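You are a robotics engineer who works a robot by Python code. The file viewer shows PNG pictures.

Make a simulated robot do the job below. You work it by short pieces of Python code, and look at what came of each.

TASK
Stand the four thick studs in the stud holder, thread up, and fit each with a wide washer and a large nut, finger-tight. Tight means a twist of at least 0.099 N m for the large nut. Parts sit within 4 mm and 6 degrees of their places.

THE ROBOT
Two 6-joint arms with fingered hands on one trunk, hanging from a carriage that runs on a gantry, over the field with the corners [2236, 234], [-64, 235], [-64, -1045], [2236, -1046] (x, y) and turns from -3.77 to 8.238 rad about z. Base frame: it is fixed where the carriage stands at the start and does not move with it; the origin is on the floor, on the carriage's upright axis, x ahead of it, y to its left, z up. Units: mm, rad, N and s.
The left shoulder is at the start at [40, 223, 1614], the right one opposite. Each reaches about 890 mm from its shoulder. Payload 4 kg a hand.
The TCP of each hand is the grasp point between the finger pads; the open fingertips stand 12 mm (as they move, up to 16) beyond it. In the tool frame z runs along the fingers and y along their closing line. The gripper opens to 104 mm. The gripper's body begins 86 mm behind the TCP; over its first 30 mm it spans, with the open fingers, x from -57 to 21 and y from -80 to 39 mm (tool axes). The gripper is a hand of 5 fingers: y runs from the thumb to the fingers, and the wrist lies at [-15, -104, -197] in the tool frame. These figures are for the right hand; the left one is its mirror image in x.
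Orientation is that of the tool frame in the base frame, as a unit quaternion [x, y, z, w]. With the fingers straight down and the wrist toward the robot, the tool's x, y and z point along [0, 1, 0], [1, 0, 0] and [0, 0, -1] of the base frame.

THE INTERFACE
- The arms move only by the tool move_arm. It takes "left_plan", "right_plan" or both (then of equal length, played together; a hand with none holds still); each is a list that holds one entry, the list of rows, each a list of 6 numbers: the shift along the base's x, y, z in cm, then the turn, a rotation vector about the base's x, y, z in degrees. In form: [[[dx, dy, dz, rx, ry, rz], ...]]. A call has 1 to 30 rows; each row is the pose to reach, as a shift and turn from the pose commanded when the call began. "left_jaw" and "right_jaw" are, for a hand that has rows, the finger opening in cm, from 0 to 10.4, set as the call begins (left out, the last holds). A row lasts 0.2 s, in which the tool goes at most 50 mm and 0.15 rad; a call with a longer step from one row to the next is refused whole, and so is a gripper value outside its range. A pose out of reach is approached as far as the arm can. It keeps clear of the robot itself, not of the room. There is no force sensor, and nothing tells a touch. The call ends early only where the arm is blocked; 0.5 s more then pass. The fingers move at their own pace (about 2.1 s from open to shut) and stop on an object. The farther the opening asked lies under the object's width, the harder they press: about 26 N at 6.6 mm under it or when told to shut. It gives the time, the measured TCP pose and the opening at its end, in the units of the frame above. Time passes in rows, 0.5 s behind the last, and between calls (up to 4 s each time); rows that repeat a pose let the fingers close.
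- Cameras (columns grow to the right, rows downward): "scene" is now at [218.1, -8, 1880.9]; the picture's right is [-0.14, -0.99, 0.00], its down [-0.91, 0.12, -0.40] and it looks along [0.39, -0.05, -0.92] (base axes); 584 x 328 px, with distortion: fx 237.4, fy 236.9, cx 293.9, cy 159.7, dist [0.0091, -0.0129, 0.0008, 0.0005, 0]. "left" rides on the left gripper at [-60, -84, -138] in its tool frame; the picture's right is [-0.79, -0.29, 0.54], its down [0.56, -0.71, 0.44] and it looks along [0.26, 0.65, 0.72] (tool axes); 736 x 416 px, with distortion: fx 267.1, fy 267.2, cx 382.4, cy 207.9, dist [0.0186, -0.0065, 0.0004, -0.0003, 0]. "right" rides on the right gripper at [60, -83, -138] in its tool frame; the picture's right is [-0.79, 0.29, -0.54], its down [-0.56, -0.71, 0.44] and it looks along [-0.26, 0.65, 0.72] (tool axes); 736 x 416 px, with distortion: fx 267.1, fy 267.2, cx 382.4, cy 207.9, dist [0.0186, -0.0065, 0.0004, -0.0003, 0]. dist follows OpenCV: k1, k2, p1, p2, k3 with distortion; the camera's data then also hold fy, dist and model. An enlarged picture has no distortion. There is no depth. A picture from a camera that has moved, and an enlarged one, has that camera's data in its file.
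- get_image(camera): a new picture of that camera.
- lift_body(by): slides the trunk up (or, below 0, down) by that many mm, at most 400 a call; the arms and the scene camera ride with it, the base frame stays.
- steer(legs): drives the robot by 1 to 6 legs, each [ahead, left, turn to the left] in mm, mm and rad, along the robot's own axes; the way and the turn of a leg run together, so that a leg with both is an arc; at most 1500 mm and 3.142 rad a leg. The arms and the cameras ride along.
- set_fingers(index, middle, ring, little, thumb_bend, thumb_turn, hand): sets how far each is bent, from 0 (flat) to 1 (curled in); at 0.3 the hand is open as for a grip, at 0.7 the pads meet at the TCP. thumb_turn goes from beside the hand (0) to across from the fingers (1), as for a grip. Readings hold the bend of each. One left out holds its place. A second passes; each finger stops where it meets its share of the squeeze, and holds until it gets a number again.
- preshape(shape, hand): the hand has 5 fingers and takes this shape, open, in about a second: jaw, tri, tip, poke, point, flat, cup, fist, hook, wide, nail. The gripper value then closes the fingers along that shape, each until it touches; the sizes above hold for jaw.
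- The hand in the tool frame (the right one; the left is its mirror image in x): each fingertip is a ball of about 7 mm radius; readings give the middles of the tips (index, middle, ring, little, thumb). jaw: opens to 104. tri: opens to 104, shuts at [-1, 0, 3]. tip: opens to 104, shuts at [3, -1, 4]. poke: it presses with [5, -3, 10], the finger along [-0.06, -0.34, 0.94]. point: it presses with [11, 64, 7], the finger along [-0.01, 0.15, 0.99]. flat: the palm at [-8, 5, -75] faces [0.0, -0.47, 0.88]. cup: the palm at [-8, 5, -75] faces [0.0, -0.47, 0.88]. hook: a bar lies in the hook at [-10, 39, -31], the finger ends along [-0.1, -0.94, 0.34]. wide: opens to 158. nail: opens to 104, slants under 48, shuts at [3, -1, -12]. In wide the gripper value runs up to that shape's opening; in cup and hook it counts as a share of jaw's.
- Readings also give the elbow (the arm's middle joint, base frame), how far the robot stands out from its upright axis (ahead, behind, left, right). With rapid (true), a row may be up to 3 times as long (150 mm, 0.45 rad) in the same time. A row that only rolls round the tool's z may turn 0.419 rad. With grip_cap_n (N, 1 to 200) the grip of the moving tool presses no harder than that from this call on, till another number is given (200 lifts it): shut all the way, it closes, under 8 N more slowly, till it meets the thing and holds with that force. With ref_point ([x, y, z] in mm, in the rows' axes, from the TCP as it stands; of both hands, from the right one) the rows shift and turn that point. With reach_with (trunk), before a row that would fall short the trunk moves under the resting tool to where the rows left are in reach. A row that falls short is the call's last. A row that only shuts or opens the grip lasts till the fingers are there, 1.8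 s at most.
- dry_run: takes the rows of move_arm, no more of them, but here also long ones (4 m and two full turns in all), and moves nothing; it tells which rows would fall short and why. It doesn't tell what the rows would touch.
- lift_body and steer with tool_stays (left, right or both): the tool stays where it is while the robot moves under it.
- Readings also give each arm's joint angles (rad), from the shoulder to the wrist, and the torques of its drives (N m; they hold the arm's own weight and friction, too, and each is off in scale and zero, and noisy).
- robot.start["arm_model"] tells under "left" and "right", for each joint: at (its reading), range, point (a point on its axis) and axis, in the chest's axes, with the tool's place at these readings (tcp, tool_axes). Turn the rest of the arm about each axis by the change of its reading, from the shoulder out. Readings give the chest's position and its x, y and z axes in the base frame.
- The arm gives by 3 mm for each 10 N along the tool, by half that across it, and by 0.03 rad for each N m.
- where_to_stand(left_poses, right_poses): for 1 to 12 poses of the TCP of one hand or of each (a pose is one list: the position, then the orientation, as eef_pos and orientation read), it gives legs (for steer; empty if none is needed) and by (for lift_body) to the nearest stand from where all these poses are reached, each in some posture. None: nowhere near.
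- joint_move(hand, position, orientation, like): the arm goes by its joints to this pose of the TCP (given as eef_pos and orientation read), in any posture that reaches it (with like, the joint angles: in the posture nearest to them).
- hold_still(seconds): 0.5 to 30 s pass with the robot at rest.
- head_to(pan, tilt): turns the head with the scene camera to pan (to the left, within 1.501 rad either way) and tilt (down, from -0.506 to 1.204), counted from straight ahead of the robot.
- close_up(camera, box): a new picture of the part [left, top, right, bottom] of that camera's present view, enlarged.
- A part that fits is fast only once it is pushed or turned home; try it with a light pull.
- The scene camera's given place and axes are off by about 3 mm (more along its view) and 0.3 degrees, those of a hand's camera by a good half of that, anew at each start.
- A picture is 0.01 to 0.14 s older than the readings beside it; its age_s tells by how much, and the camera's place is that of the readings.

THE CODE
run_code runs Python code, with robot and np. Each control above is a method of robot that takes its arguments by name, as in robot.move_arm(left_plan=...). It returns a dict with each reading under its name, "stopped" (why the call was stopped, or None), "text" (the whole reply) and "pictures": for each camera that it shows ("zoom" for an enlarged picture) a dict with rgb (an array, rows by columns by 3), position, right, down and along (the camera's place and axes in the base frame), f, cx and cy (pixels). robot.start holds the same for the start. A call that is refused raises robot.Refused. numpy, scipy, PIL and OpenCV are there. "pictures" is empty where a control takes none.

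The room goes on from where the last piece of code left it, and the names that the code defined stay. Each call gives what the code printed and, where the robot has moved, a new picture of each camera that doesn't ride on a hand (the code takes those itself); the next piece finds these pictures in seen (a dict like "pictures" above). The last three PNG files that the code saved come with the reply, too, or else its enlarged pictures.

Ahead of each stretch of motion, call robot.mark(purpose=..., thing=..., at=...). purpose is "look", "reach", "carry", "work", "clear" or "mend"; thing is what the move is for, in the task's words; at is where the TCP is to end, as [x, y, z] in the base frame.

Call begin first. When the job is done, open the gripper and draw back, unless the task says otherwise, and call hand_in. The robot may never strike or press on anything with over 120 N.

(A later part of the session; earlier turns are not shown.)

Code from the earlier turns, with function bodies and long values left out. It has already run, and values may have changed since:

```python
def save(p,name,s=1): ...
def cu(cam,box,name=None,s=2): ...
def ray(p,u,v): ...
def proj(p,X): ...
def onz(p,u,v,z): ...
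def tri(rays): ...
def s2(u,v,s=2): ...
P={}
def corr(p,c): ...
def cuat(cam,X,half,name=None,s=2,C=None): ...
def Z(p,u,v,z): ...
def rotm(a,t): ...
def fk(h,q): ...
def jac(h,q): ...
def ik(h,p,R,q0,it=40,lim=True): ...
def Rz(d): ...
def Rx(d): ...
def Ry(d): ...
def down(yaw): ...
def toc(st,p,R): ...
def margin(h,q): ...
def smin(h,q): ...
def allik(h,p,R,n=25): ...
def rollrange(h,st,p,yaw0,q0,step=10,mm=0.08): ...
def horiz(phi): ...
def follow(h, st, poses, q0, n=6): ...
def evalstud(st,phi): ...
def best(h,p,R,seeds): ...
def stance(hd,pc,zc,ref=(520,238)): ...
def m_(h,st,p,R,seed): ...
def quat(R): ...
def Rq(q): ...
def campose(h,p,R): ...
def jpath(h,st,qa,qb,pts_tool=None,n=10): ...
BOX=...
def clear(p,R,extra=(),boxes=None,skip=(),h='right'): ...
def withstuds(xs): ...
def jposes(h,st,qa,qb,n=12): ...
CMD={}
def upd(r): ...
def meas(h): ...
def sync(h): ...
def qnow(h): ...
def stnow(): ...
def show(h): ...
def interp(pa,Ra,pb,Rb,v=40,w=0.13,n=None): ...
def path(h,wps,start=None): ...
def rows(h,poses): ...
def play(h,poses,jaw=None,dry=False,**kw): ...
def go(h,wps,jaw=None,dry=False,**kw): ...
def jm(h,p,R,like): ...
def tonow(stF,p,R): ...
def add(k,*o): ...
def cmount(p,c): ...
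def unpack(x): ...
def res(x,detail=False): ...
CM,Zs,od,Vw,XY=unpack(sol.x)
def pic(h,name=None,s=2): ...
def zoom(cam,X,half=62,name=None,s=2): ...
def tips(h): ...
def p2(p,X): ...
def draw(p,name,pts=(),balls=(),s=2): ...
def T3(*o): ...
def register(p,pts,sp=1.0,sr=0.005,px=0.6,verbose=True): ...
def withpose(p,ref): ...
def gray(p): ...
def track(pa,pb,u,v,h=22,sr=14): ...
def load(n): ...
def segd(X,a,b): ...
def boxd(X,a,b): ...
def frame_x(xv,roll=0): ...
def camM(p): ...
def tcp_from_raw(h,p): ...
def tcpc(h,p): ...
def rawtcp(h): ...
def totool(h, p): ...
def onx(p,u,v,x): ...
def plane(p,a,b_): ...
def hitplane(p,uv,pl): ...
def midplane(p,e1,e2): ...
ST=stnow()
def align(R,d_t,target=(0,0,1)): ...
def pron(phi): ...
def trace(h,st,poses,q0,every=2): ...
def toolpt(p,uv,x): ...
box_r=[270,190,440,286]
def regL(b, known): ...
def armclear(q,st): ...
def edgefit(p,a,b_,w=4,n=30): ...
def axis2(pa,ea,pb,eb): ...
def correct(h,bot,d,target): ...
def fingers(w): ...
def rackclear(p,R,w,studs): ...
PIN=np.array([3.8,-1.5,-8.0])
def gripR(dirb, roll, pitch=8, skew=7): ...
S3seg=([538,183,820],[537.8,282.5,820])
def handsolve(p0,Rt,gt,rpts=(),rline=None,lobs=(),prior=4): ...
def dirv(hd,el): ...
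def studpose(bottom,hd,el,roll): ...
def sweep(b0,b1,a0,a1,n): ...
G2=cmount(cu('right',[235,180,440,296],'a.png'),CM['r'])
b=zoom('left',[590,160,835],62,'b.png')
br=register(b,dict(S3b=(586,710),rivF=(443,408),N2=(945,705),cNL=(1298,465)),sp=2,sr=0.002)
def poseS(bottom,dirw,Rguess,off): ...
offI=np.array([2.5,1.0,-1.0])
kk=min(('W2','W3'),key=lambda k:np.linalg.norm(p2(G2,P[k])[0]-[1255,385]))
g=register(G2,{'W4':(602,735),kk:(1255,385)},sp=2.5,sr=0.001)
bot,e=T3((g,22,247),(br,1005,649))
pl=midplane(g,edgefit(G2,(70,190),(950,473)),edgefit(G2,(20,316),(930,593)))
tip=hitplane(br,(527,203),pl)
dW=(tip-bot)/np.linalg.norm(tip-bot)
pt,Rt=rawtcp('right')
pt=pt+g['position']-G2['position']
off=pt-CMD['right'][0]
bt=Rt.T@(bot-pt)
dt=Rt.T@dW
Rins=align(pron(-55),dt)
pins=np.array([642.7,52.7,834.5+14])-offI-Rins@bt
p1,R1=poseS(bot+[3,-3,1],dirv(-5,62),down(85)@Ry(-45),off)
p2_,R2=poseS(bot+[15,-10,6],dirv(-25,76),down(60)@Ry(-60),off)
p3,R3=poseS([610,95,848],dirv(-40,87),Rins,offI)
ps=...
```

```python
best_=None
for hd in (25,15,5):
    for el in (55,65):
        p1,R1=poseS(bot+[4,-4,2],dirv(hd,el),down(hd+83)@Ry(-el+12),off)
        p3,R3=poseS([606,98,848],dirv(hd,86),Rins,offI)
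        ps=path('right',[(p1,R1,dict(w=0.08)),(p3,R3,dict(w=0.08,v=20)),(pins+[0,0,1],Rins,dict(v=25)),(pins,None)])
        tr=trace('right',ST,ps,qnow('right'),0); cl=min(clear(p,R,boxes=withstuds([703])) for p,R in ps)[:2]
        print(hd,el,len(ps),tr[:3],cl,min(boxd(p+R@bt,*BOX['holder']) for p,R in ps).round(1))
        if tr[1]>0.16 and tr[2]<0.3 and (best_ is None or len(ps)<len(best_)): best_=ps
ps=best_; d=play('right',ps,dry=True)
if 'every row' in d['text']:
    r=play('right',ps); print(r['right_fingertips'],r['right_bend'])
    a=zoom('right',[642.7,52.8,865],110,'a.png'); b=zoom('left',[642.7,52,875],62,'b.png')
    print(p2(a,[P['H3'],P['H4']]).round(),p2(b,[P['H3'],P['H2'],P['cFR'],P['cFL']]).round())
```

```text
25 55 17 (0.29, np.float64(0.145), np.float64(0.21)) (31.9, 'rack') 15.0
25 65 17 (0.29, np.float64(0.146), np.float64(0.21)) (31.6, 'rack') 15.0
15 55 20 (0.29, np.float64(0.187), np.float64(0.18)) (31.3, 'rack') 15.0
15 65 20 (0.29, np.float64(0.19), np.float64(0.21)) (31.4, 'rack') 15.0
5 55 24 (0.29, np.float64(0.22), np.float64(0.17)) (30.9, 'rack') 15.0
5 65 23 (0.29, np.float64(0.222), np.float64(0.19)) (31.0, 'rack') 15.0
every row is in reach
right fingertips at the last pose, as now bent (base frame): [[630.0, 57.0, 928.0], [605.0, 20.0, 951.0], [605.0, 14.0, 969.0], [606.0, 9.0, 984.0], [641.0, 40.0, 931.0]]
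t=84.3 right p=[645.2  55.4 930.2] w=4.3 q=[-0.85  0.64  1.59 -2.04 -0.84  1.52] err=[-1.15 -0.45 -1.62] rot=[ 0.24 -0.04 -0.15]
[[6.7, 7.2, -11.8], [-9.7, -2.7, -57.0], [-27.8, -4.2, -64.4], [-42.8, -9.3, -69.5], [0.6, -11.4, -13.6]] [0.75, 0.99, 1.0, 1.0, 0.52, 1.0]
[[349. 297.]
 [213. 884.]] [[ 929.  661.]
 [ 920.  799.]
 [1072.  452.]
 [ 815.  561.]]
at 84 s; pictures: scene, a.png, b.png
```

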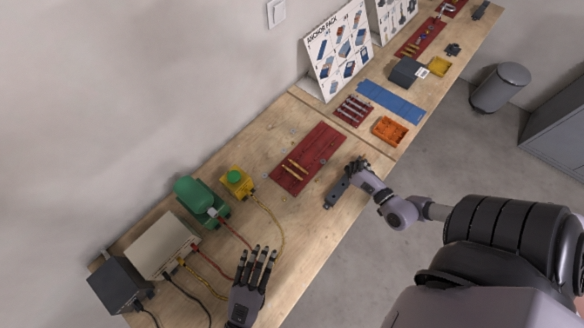

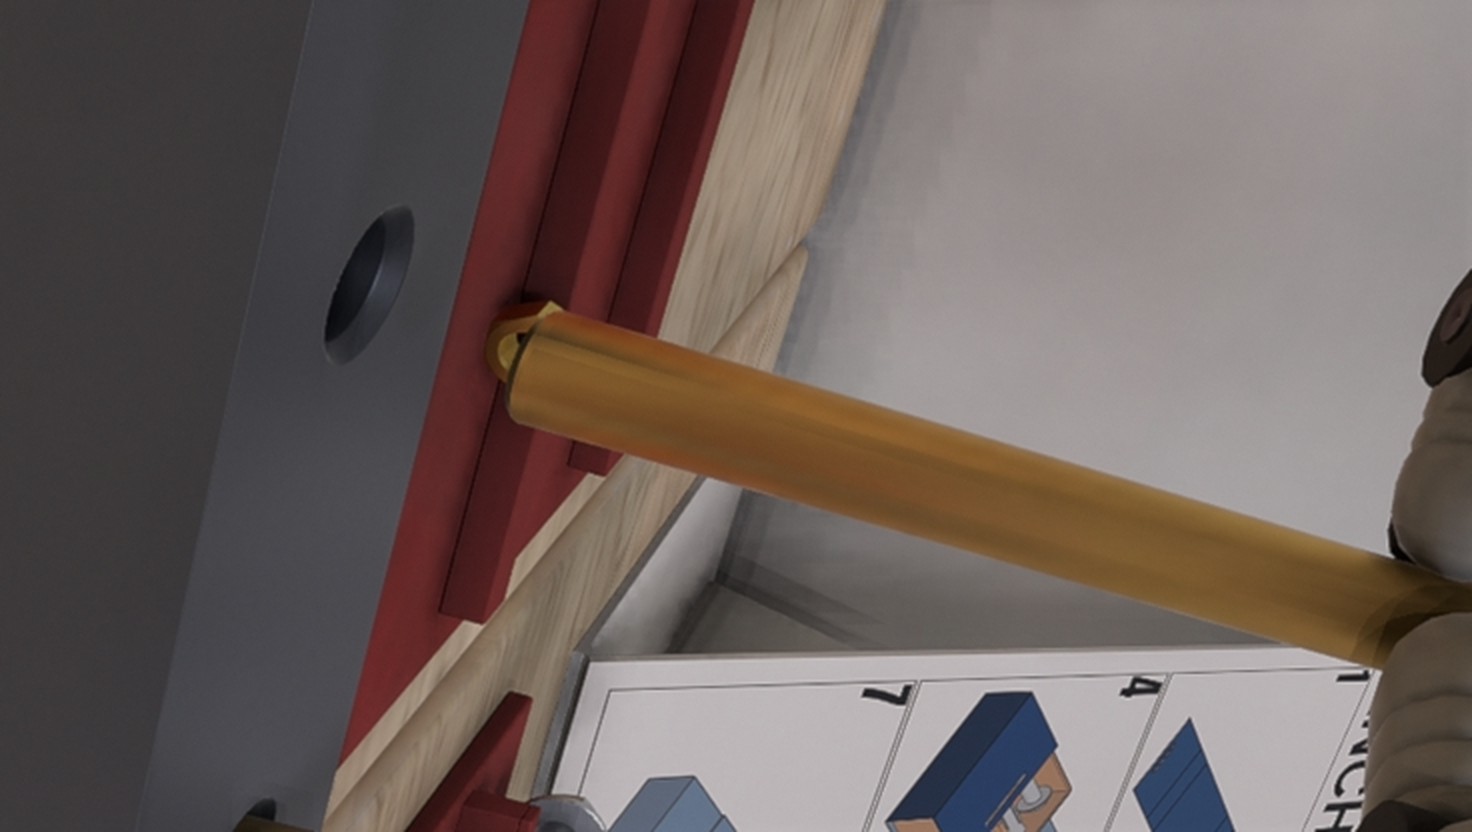

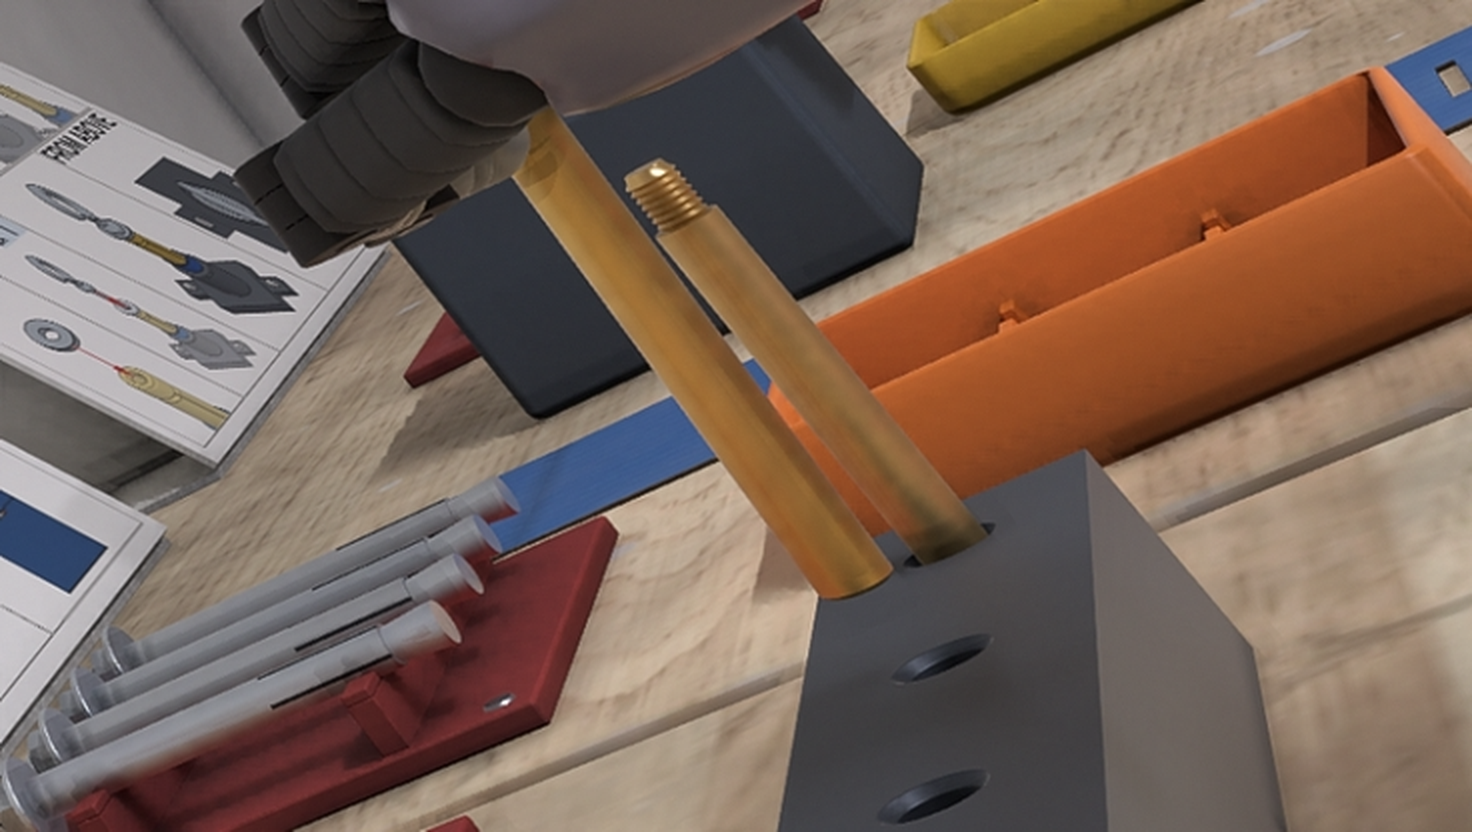

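```python
br=register(b,dict(H3=(942,658),H2=(934,796),cFR=(1086,450)),sp=2,sr=0.002)
# right picture: hole centre only fixes two directions; shift the camera to match it
ar=register(a,dict(H3=(369,285)),sp=2.5,sr=0.001)
X,d=axis2(ar,[((575,316),(1370,553)),((530,425),(1370,664))],br,[((575,138),(885,558)),((520,186),(812,584))])
bot,e=T3((ar,530,368),(br,853,581)); print(X,d,np.degrees(np.arccos(d[2])),bot,e)
print('first stud tip',hitplane(br,(647,170),(np.array([703,0,0]),np.array([1,0,0]))))
```

```text
reg [-0.39  0.97 -0.27 -0.01 -0.07  0.06] res px [ 0.4  0.2 -0.1  0.1 -0.4 -0.3]
reg [ 1.07 -0.89 -0.92 -0.    0.   -0.  ] res px [-0.  0.]
[646.78  55.99 850.  ] [-0.05 -0.05  1.  ] 4.211711409194293 [647.54  56.45 847.07] [0.2990690520434719, 0.2990690520435867]
first stud tip [703.    52.37 904.17]
at 84 s; pictures: none, as the robot has not moved
```

```python
pt_,Rt_=correct('right',np.array([647.2,56.3,847.1]),d,[642.7,52.75,837.3])
r=go('right',[(pt_,Rt_,dict(n=3))])
a=zoom('right',[642.7,52.8,850],75,'a.png'); b=zoom('left',[642.7,52,865],62,'b.png')
```

```text
t=85.1 right p=[645.5  55.7 920.8] w=4.3 q=[-0.86  0.65  1.6  -1.99 -0.78  1.52] err=[-0.62 -1.13 -1.06] rot=[ 0.17 -0.06 -0.1 ]
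at 85 s; pictures: scene, a.png, b.png
```

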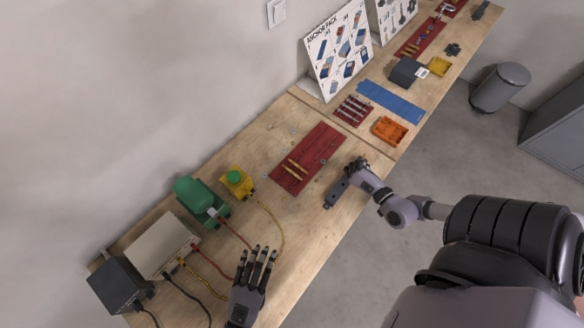

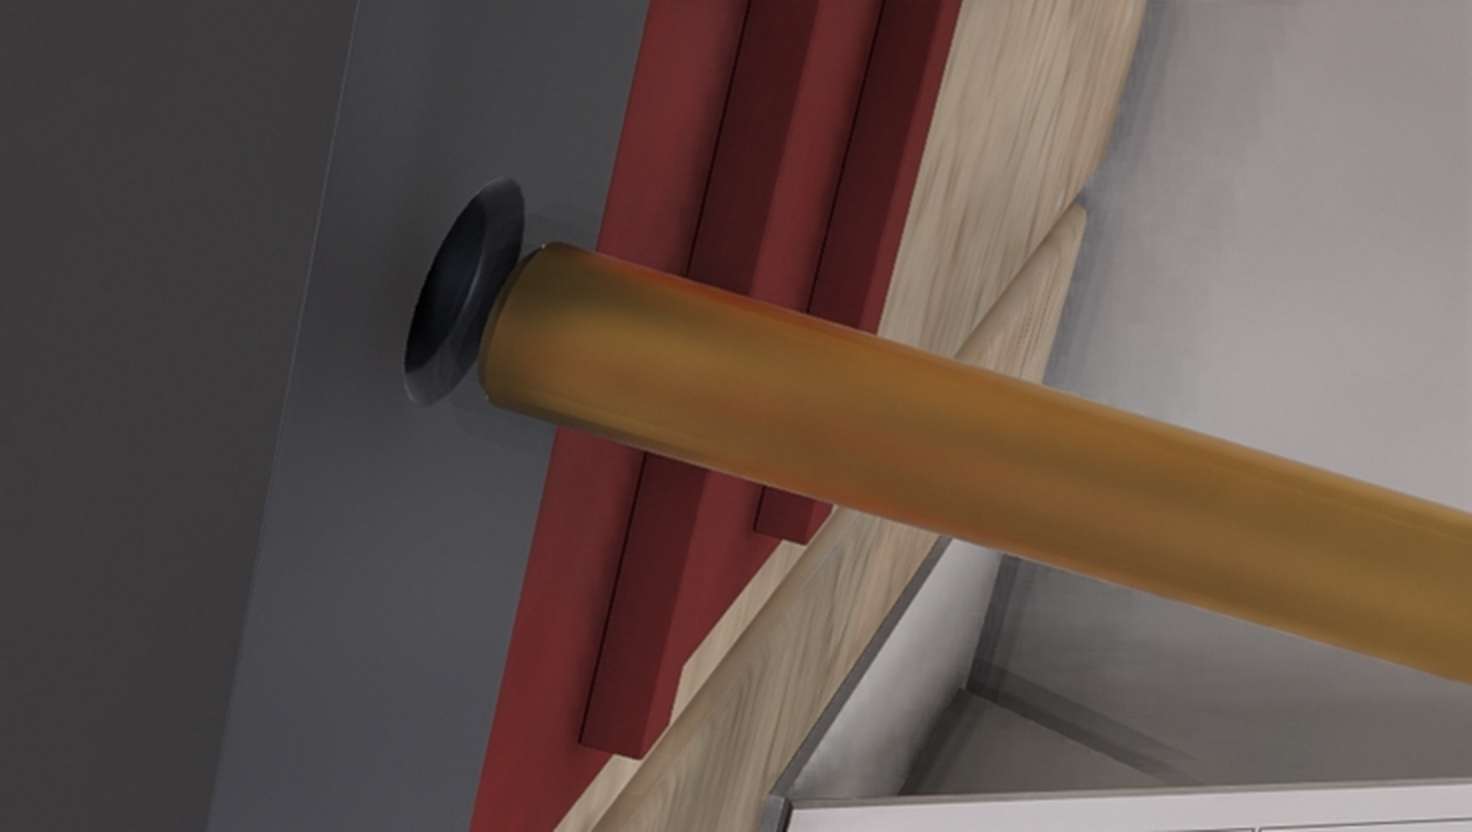

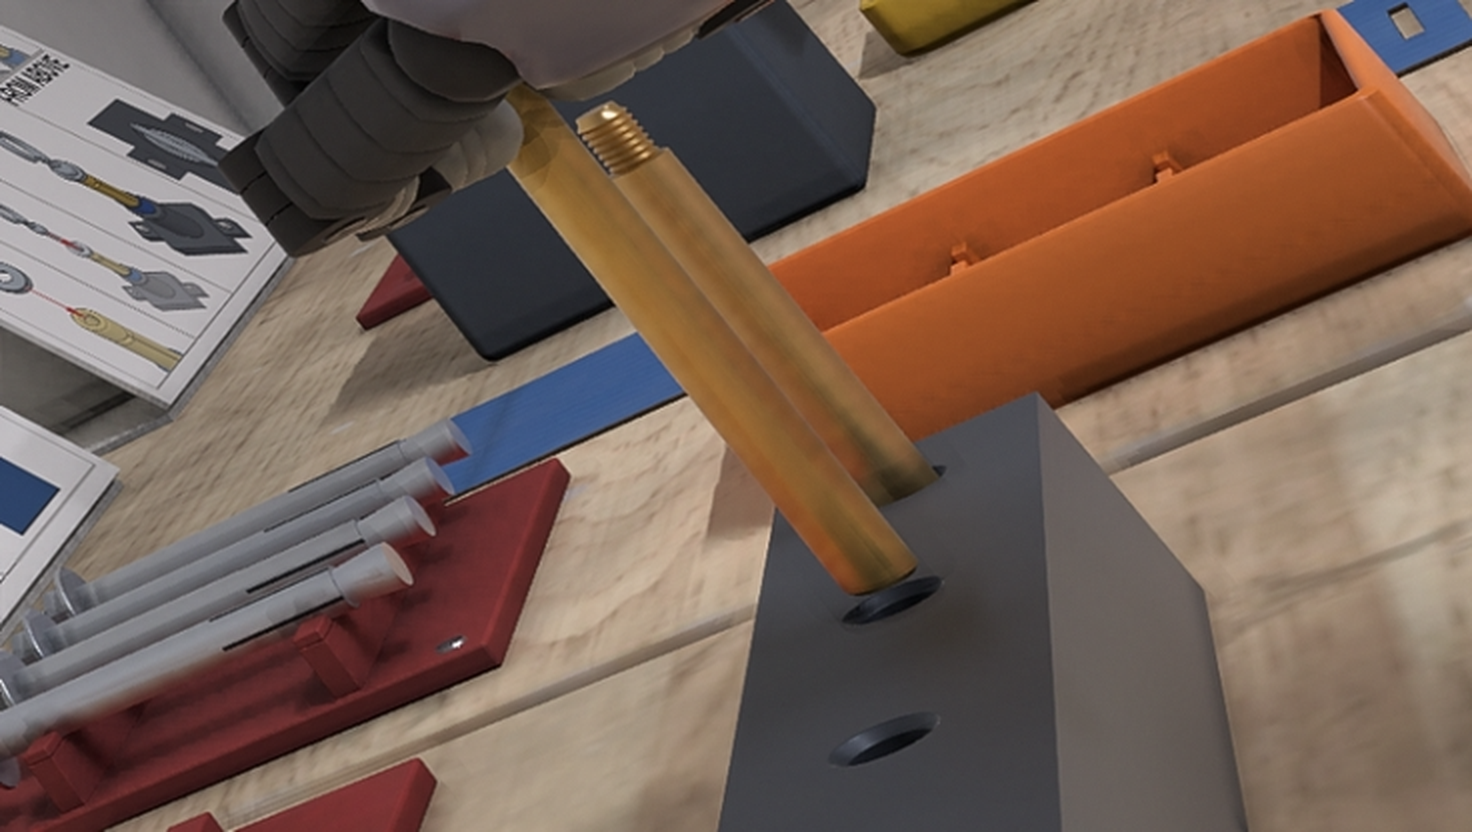

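```python
def insert_release(shift,depth):
    p0=CMD['right'][0]+np.array(shift)
    r=go('right',[(p0-[0,0,6],None,dict(n=2)),(p0-[0,0,depth],None,dict(n=4))]); print(r['right_fingertips'])
insert_release([-0.8,0,0],32.5)
b=zoom('left',[642.7,52,865],62,'b.png')
for nm,x_,others in(('S2',502.9,{'S3':S3seg}),):
    for roll in (0,8,14):
        R=gripR([0.012,-1,0],roll,5,7); p=np.array([x_,233.5,819.6])-R@PIN; print(roll,rackclear(p,R,16,others),m_('right',ST,p,R,np.array([0.27,0.38,1.21,1.01,-1.58,-1.7])))
```

```text
t=86.7 right p=[644.5  58.1 888.8] w=4.3 q=[-0.78  0.58  1.49 -2.13 -0.76  1.61] err=[-0.82  1.27 -0.56] rot=[ 0.05 -0.11  0.08]
[[6.7, 7.2, -11.8], [-9.7, -2.7, -57.0], [-27.8, -4.2, -64.4], [-42.8, -9.3, -69.5], [0.6, -11.4, -13.6]]
0 {'plate': (9.5, 'inail'), 'railN': (18.4, 'inail'), 'railF': (15.6, 'tball'), 'S3': (-3.1, 'tIP')} (0.43088148778638913, array([ 0.33,  0.36,  1.12,  0.98, -1.58, -1.59]))
8 {'plate': (7.9, 'inail2'), 'railN': (18.4, 'inail'), 'railF': (16.4, 'tball'), 'S3': (1.7, 'tIP')} (0.4318710397538621, array([ 0.29,  0.31,  1.22,  0.8 , -1.58, -1.52]))
14 {'plate': (6.2, 'inail2'), 'railN': (18.2, 'iDIP'), 'railF': (16.5, 'iDIP'), 'S3': (4.7, 'tshaft')} (0.42946252394992634, array([ 0.27,  0.27,  1.27,  0.65, -1.58, -1.49]))
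at 87 s; pictures: scene, b.png
```

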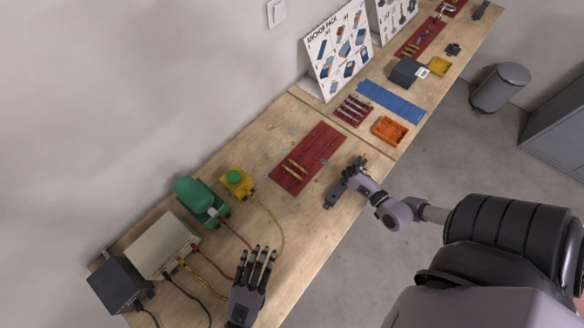

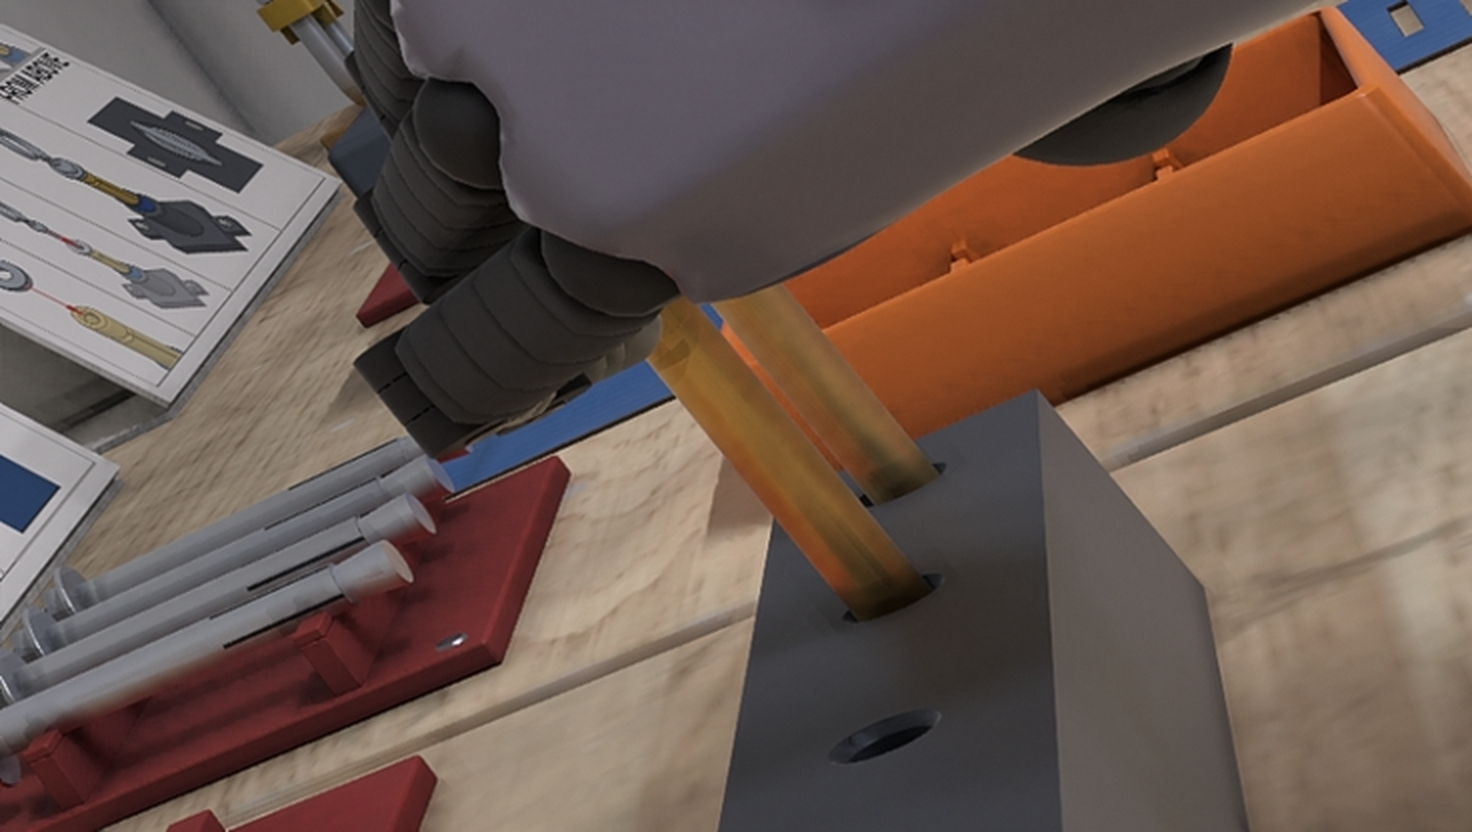

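```python
def leave(jaw):
    p0,R0_=CMD['right']; back=-R0_[:,2].copy(); back[2]=0; back/=np.linalg.norm(back)
    return [(p0,None,dict(n=1)),(p0+back*14+[0,0,3],None,dict(n=1)),(p0+back*34+[0,0,18],None,dict(n=1))],p0+back*34+[0,0,18]
S2t=np.array([502.0,282.3,819.6]); S2b=np.array([503.6,183.3,819.6]); dS2=(S2t-S2b)/np.linalg.norm(S2t-S2b)
Rg=gripR(-dS2,13,10,8); pg=S2b+dS2*54-Rg@PIN; print(rackclear(pg,Rg,17,{'S3':S3seg}))
lv,pe=leave(17)
ps0=path('right',lv)
ps=path('right',[([585,90,925],down(95)@Ry(-45),dict(w=0.145)),([540,185,895],down(135)@Ry(-5),dict(w=0.145)),(pg-Rg[:,2]*36,Rg,dict(w=0.145)),(pg-Rg[:,2]*20,None)],start=ps0[-1])
print(len(ps0+ps),trace('right',ST,ps0+ps,qnow('right'),0),min(clear(p,R,boxes=withstuds([703,643])) for p,R in ps[:-2]))
d=play('right',ps0+ps,dry=True)
if 'every row' in d['text']:
    robot.mark(purpose='clear',thing='thick stud',at=pe.round().tolist())
    r=play('right',ps0,jaw=17)
    robot.mark(purpose='reach',thing='thick stud',at=pg.round().tolist())
    r=play('right',ps); print(r['right_fingertips'])
    cS=S2b+dS2*54
    a=zoom('right',cS+[0,-18,0],115,'a.png'); b=zoom('left',cS+[0,-5,8],62,'b.png')
```

```text
{'plate': (6.1, 'inail2'), 'railN': (22.1, 'inail'), 'railF': (11.6, 'iDIP'), 'S3': (4.1, 'tshaft')}
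21 (0.28, np.float64(0.205), np.float64(0.35), array([ 0.34,  0.26,  1.23,  0.65, -1.67, -1.42])) (28.3, 'stud643', (np.float64(0.0), np.float64(-13.0), np.float64(-13.0)))
every row is in reach
right fingertips at the last pose, as now bent (base frame): [[488.0, 240.0, 840.0], [490.0, 263.0, 883.0], [493.0, 281.0, 889.0], [497.0, 297.0, 893.0], [506.0, 244.0, 845.0]]
t=88.6 right p=[617.   37.4 905.7] w=16.6 q=[-0.87  0.55  1.6  -2.1  -0.77  1.52] err=[-0.75  0.47 -1.66] rot=[-0.24 -0.02  0.05]
t=92.6 right p=[498.4 242.8 829.1] w=16.6 q=[ 0.34  0.26  1.23  0.65 -1.67 -1.43] err=[-0.8  -0.43 -1.13] rot=[0.11 0.06 0.28]
[[6.8, 14.0, -12.7], [-10.2, -4.3, -46.3], [-26.6, -7.3, -55.8], [-41.2, -8.6, -62.0], [0.7, -17.1, -12.5]]
at 93 s; pictures: scene, a.png, b.png
```

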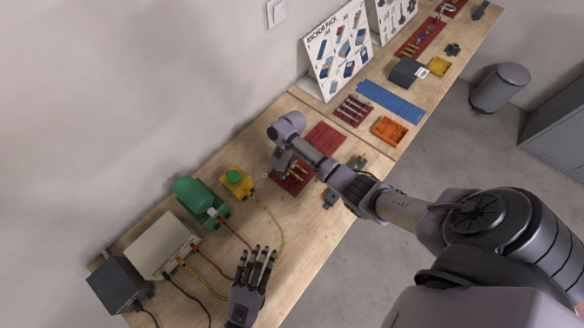

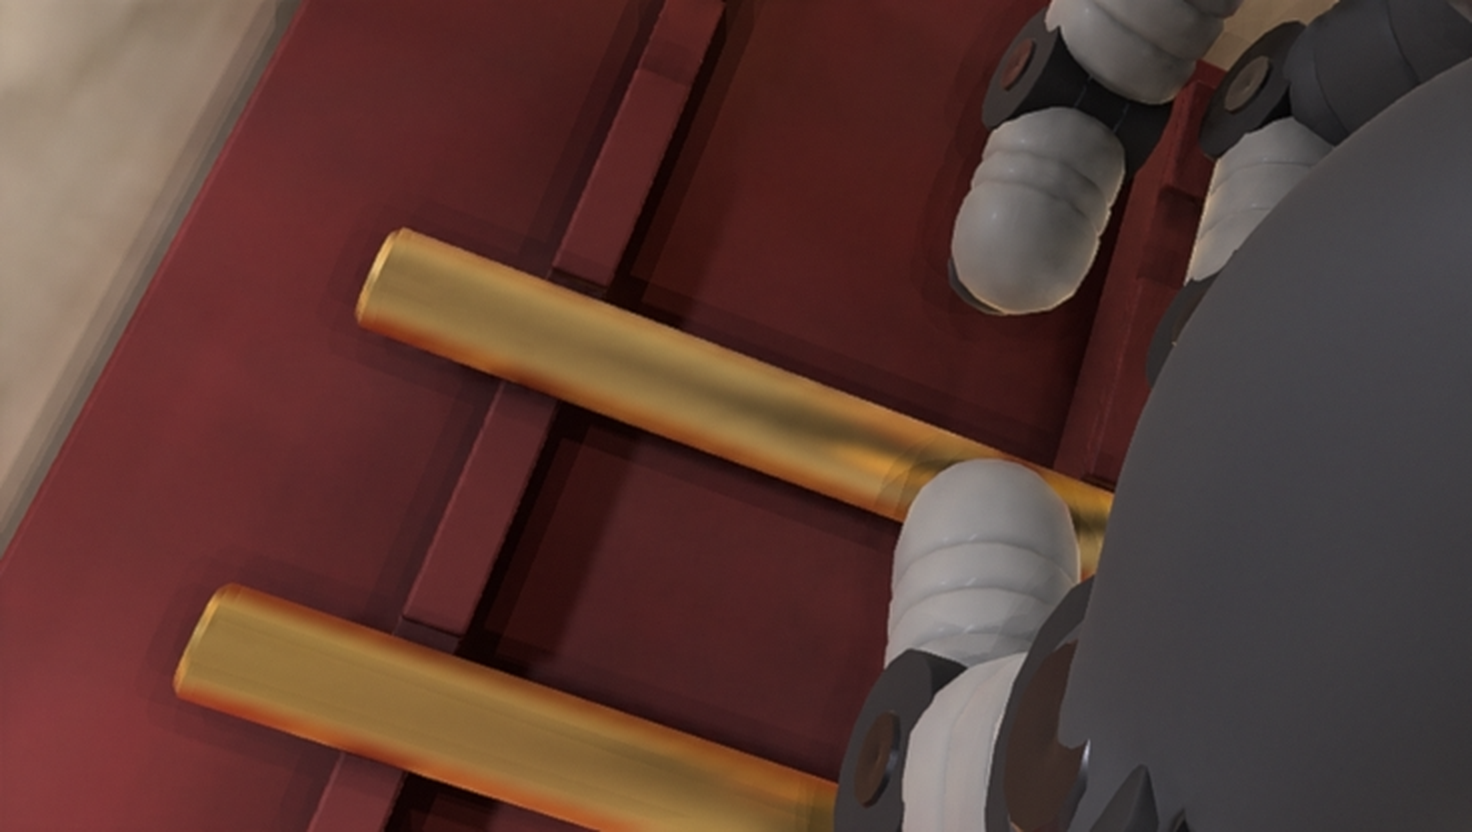

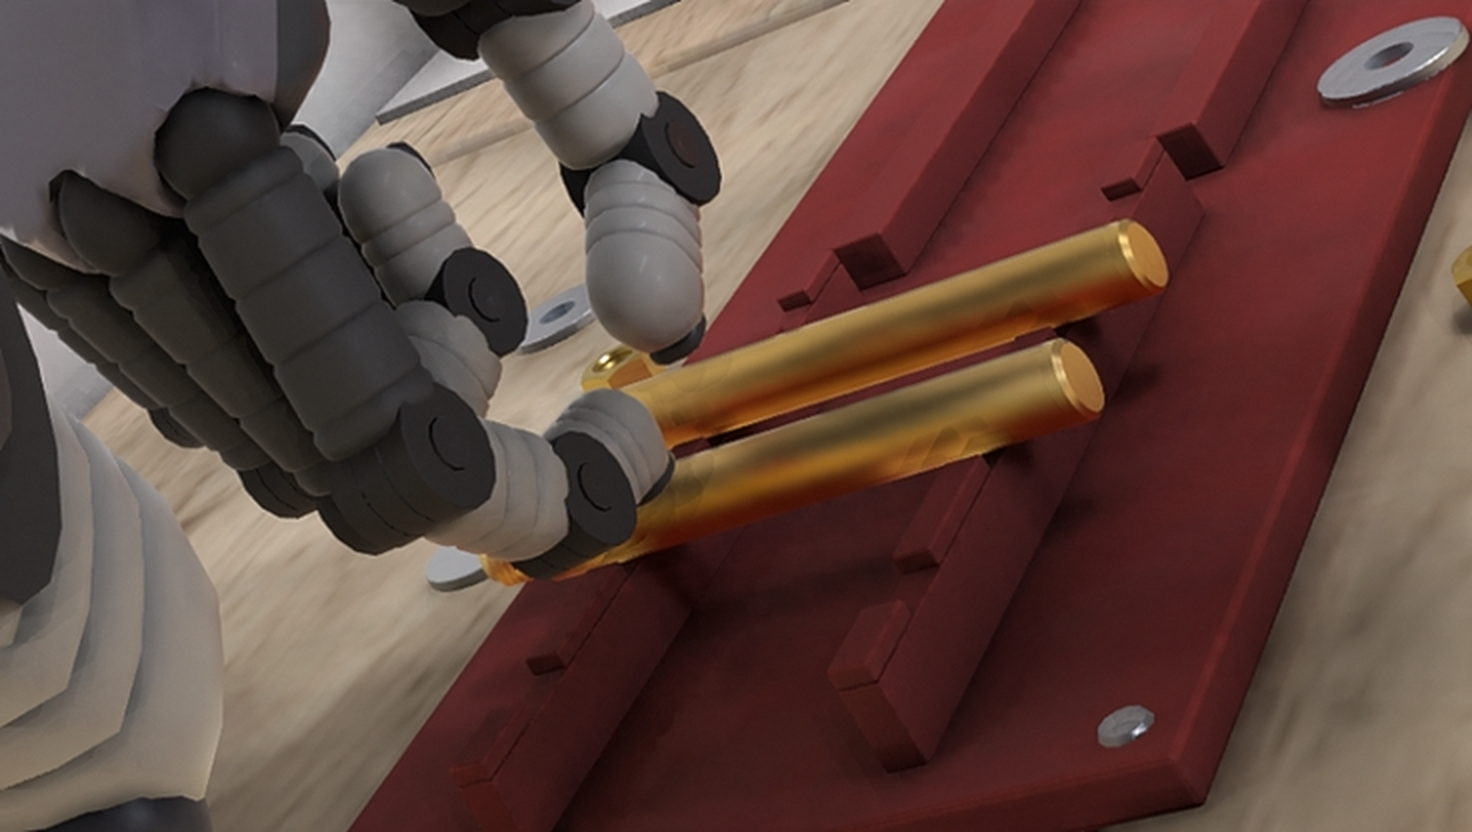

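```python
P['S2b']=S2b; P['S3b']=np.array([538.1,183.5,819.7])
br=register(b,dict(S3b=(1144,254),S2b=(1079,377),W4=(1391,56),W3=(558,313),rivN=(1126,725)),sp=2,sr=0.002)
Rt=rawtcp('right')[1]; gt=totool('right',a)
plF=midplane(gt,edgefit(a,(410,231),(900,413)),edgefit(a,(375,331),(880,513)))
tA=handsolve(CMD['right'][0],Rt,gt,rpts=[(P['S3b'],(202,637)),(S2b,(379,276))],rline=(plF,[S2b+dS2*10,S2b+dS2*50]),lobs=[(br,[0.4,-17.1,-13.2],(644,291))])
if np.abs(tA).max()<4:
    pc=pg-tA
    r=go('right',[(pc,None,dict(n=3))]); print(r['right_fingertips'])
    r=go('right',[(pc,None,dict(n=3))],jaw=0,grip_cap_n=5); print(r['right_fingertips'],r['right_bend'])
    G1=cmount(cu('right',box_r,'a.png'),CM['r']); b=zoom('left',cS+[0,-5,8],62,'b.png')
```

```text
reg [ 1.27  0.37 -0.06 -0.13 -0.03  0.1 ] res px [-1.  -0.3  0.3 -0.6 -0.2  0.3  0.4  0.3  0.5  0.4]
offset [ 1.75 -1.5  -3.28] res [-0.   2.  -0.8 -0.7 -0.4 -1.3  0.3 -1.2  0.4 -0.4 -0.8]
t=93.4 right p=[500.3 242.1 813.3] w=16.6 q=[ 0.35  0.26  1.16  0.65 -1.62 -1.46] err=[-1.63  0.77 -1.02] rot=[0.2  0.12 0.2 ]
[[6.8, 14.0, -12.7], [-10.2, -4.3, -46.3], [-26.6, -7.3, -55.8], [-41.2, -8.6, -62.0], [0.7, -17.1, -12.5]]
t=94.9 right p=[500.2 241.9 813.5] w=5.2 q=[ 0.35  0.26  1.16  0.64 -1.62 -1.46] err=[-1.73  0.57 -0.82] rot=[0.2  0.12 0.2 ]
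[[7.4, 6.6, -12.1], [-9.9, -3.5, -52.5], [-25.8, -6.2, -59.8], [-42.4, -9.0, -66.0], [-0.4, -13.2, -13.2]] [0.75, 0.96, 0.98, 0.99, 0.5, 1.0]
at 95 s; pictures: scene, a.png, b.png
```

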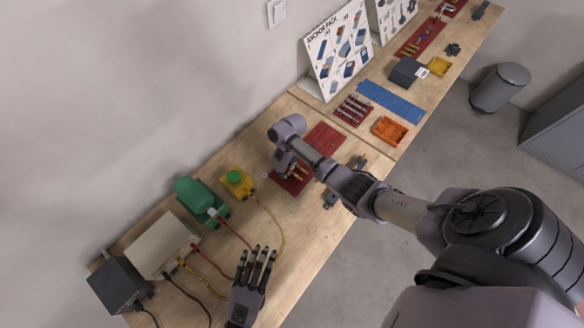

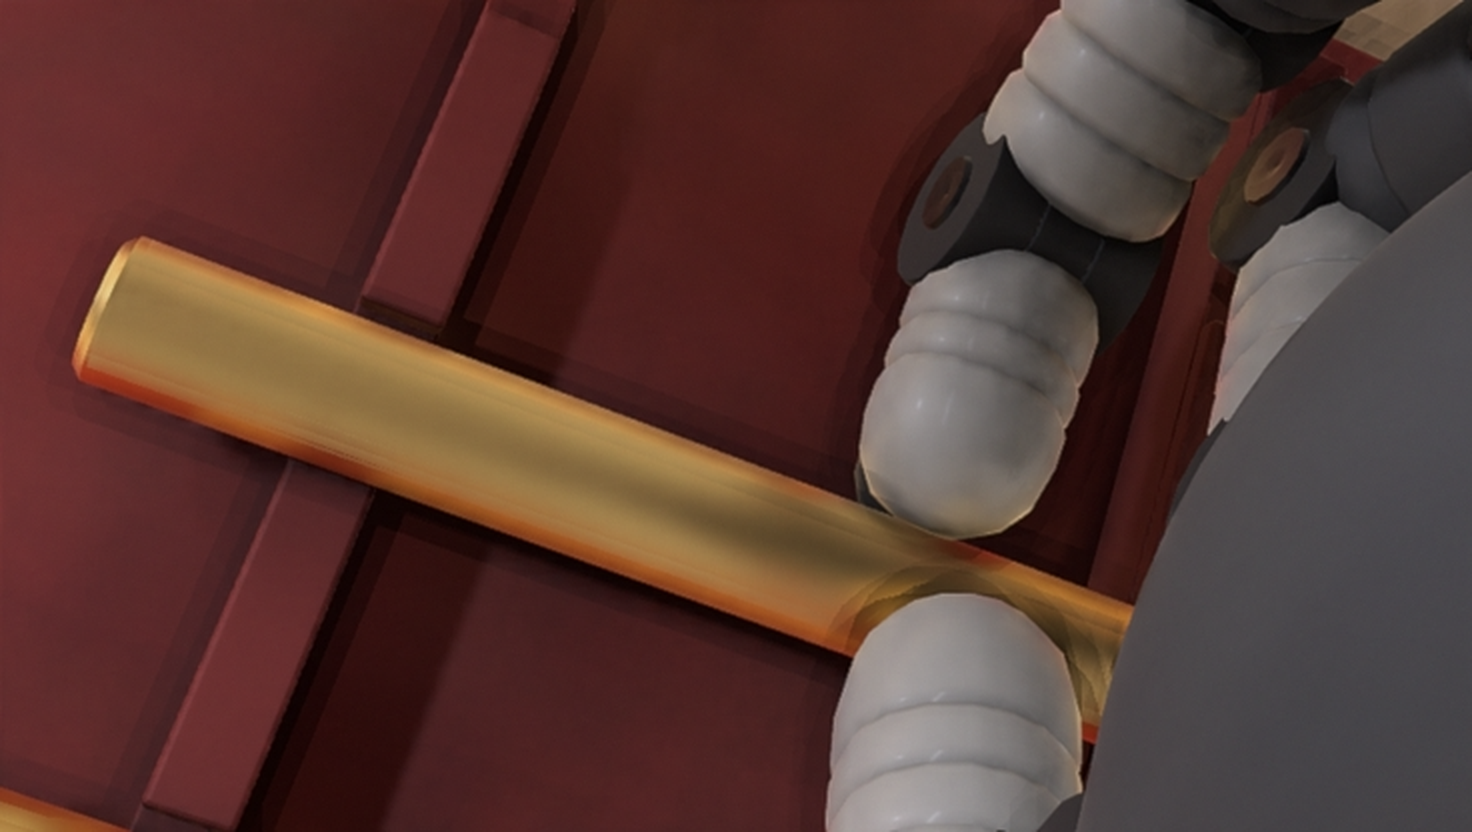

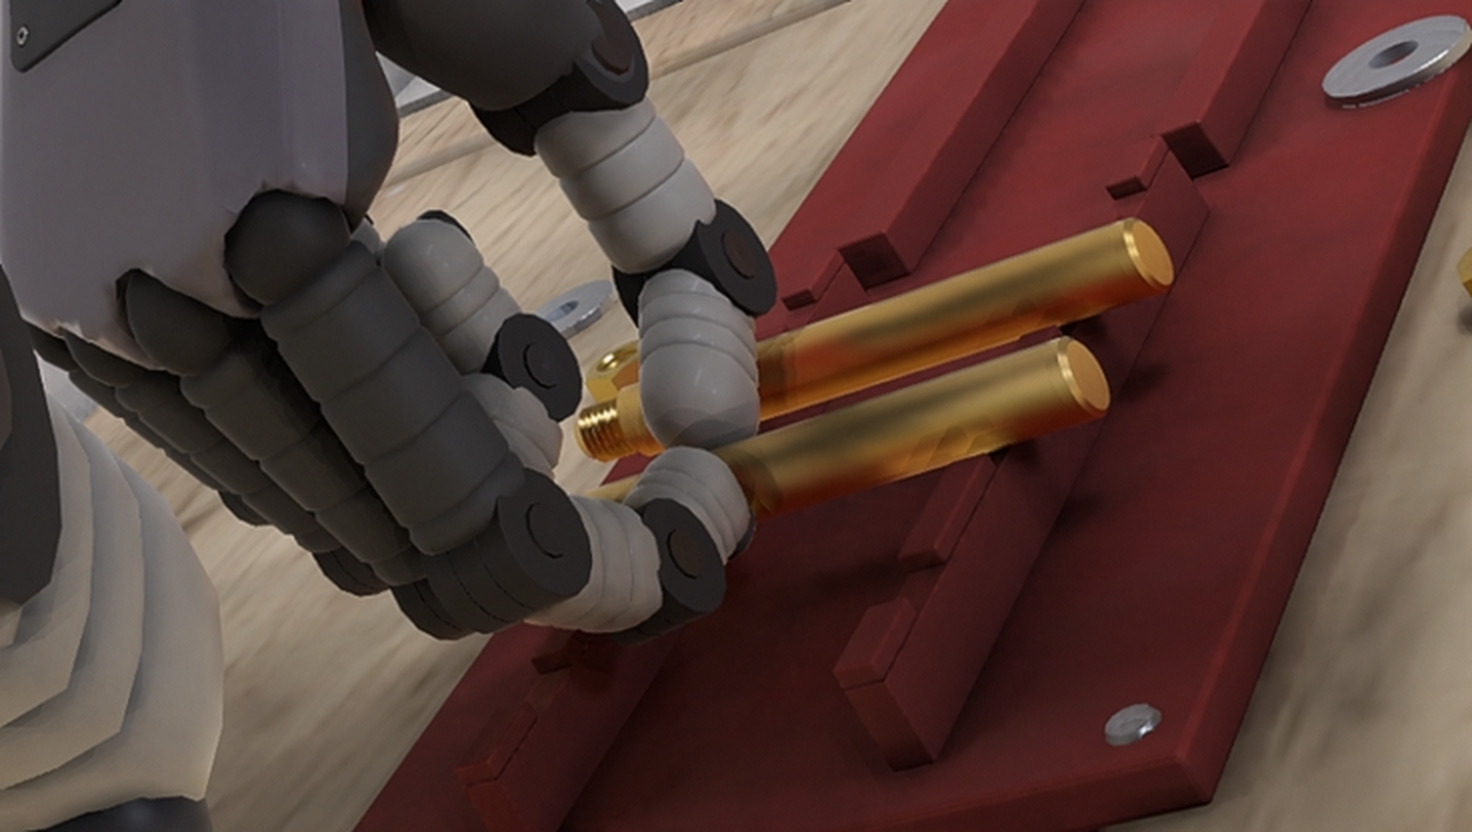

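```python
robot.mark(purpose='carry',thing='thick stud',at=[588,58,862])
p0=CMD['right'][0]
r=go('right',[(p0+[0,0,24],None,dict(n=3)),(p0+[4,-4,42],Rz(-14)@Rg@Rx(-6),dict(n=2))]); print(r['right_fingertips'],r['right_bend'])
G2=cmount(cu('right',[250,180,440,288],'a.png'),CM['r']); b=zoom('left',cS+[0,-5,30],62,'b.png')
```

```text
t=96.4 right p=[504.7 238.2 855.3] w=1.5 q=[ 0.23  0.38  1.41  0.89 -1.59 -1.14] err=[-1.23  0.87 -1.02] rot=[-0.39  0.05 -0.11]
[[5.0, 4.0, -13.1], [-10.3, -3.1, -55.2], [-27.6, -5.1, -62.6], [-42.1, -9.3, -68.3], [1.5, -8.4, -14.7]] [0.76, 0.98, 1.0, 1.0, 0.53, 1.0]
at 96 s; pictures: scene, a.png, b.png
```

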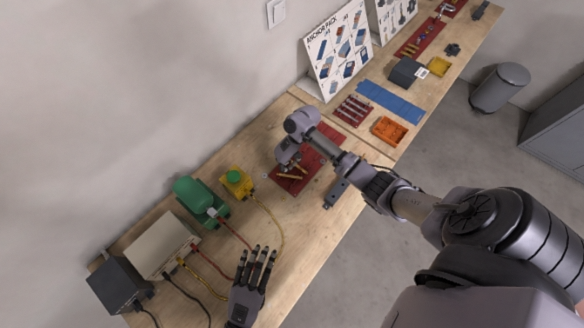

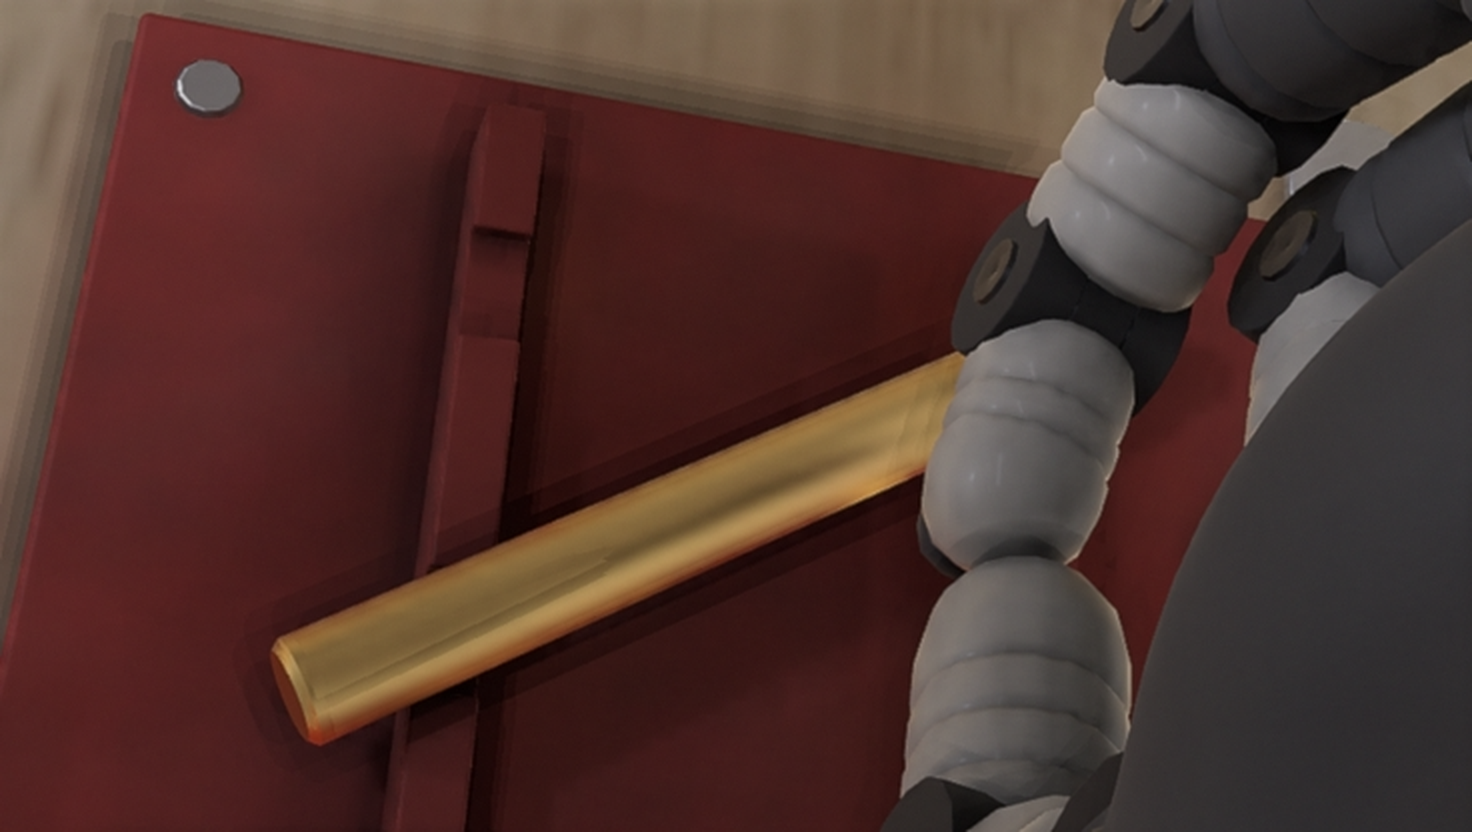

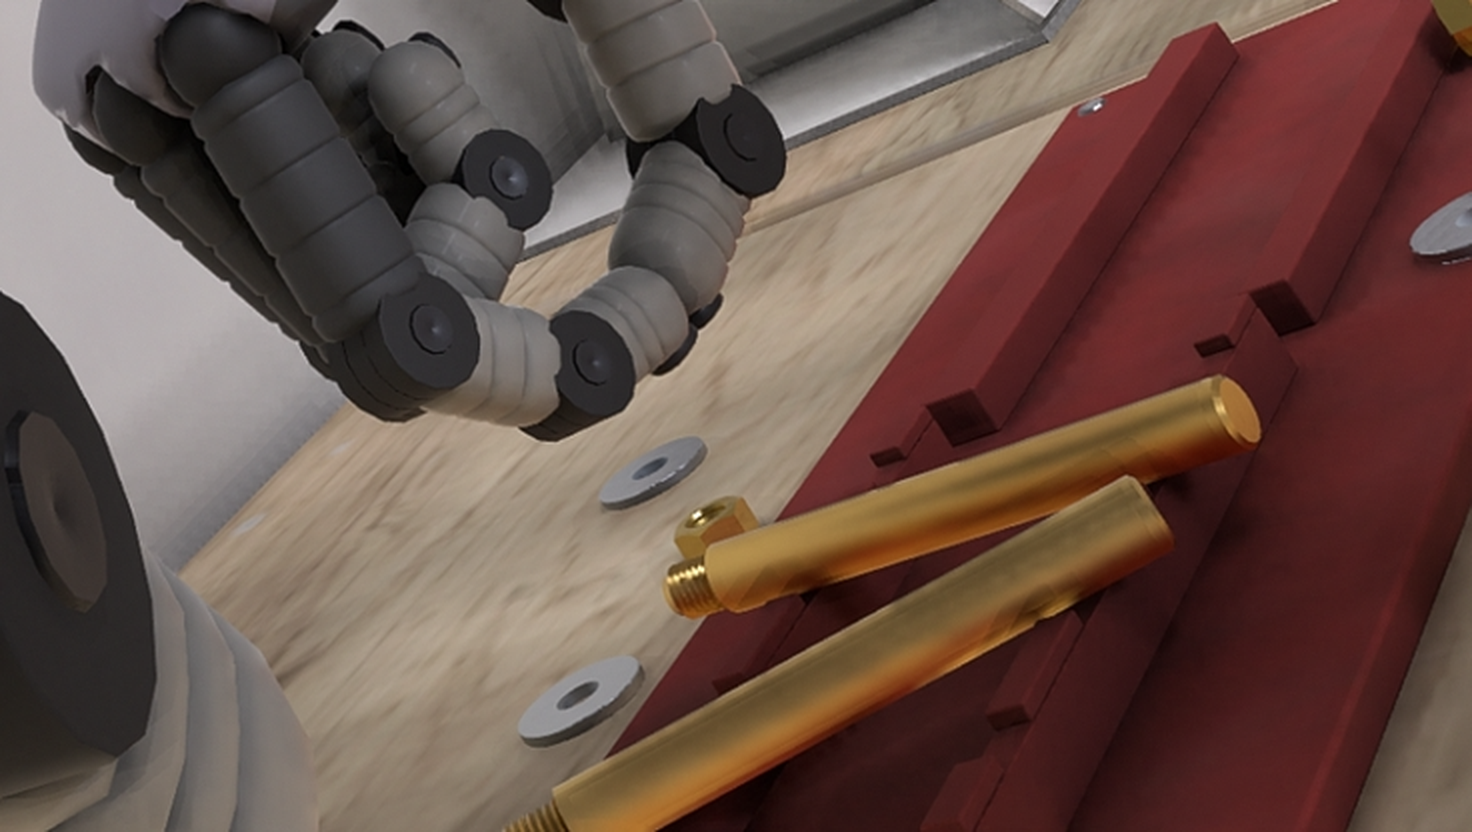

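```python
c=zoom('scene',[480,235,820],49,'c.png'); b=zoom('left',[480,235,822],70,'b.png'); a=cmount(cu('right',[250,150,480,330],'a.png'),CM['r'])
```

```text
at 96 s; pictures: c.png, b.png, a.png
```

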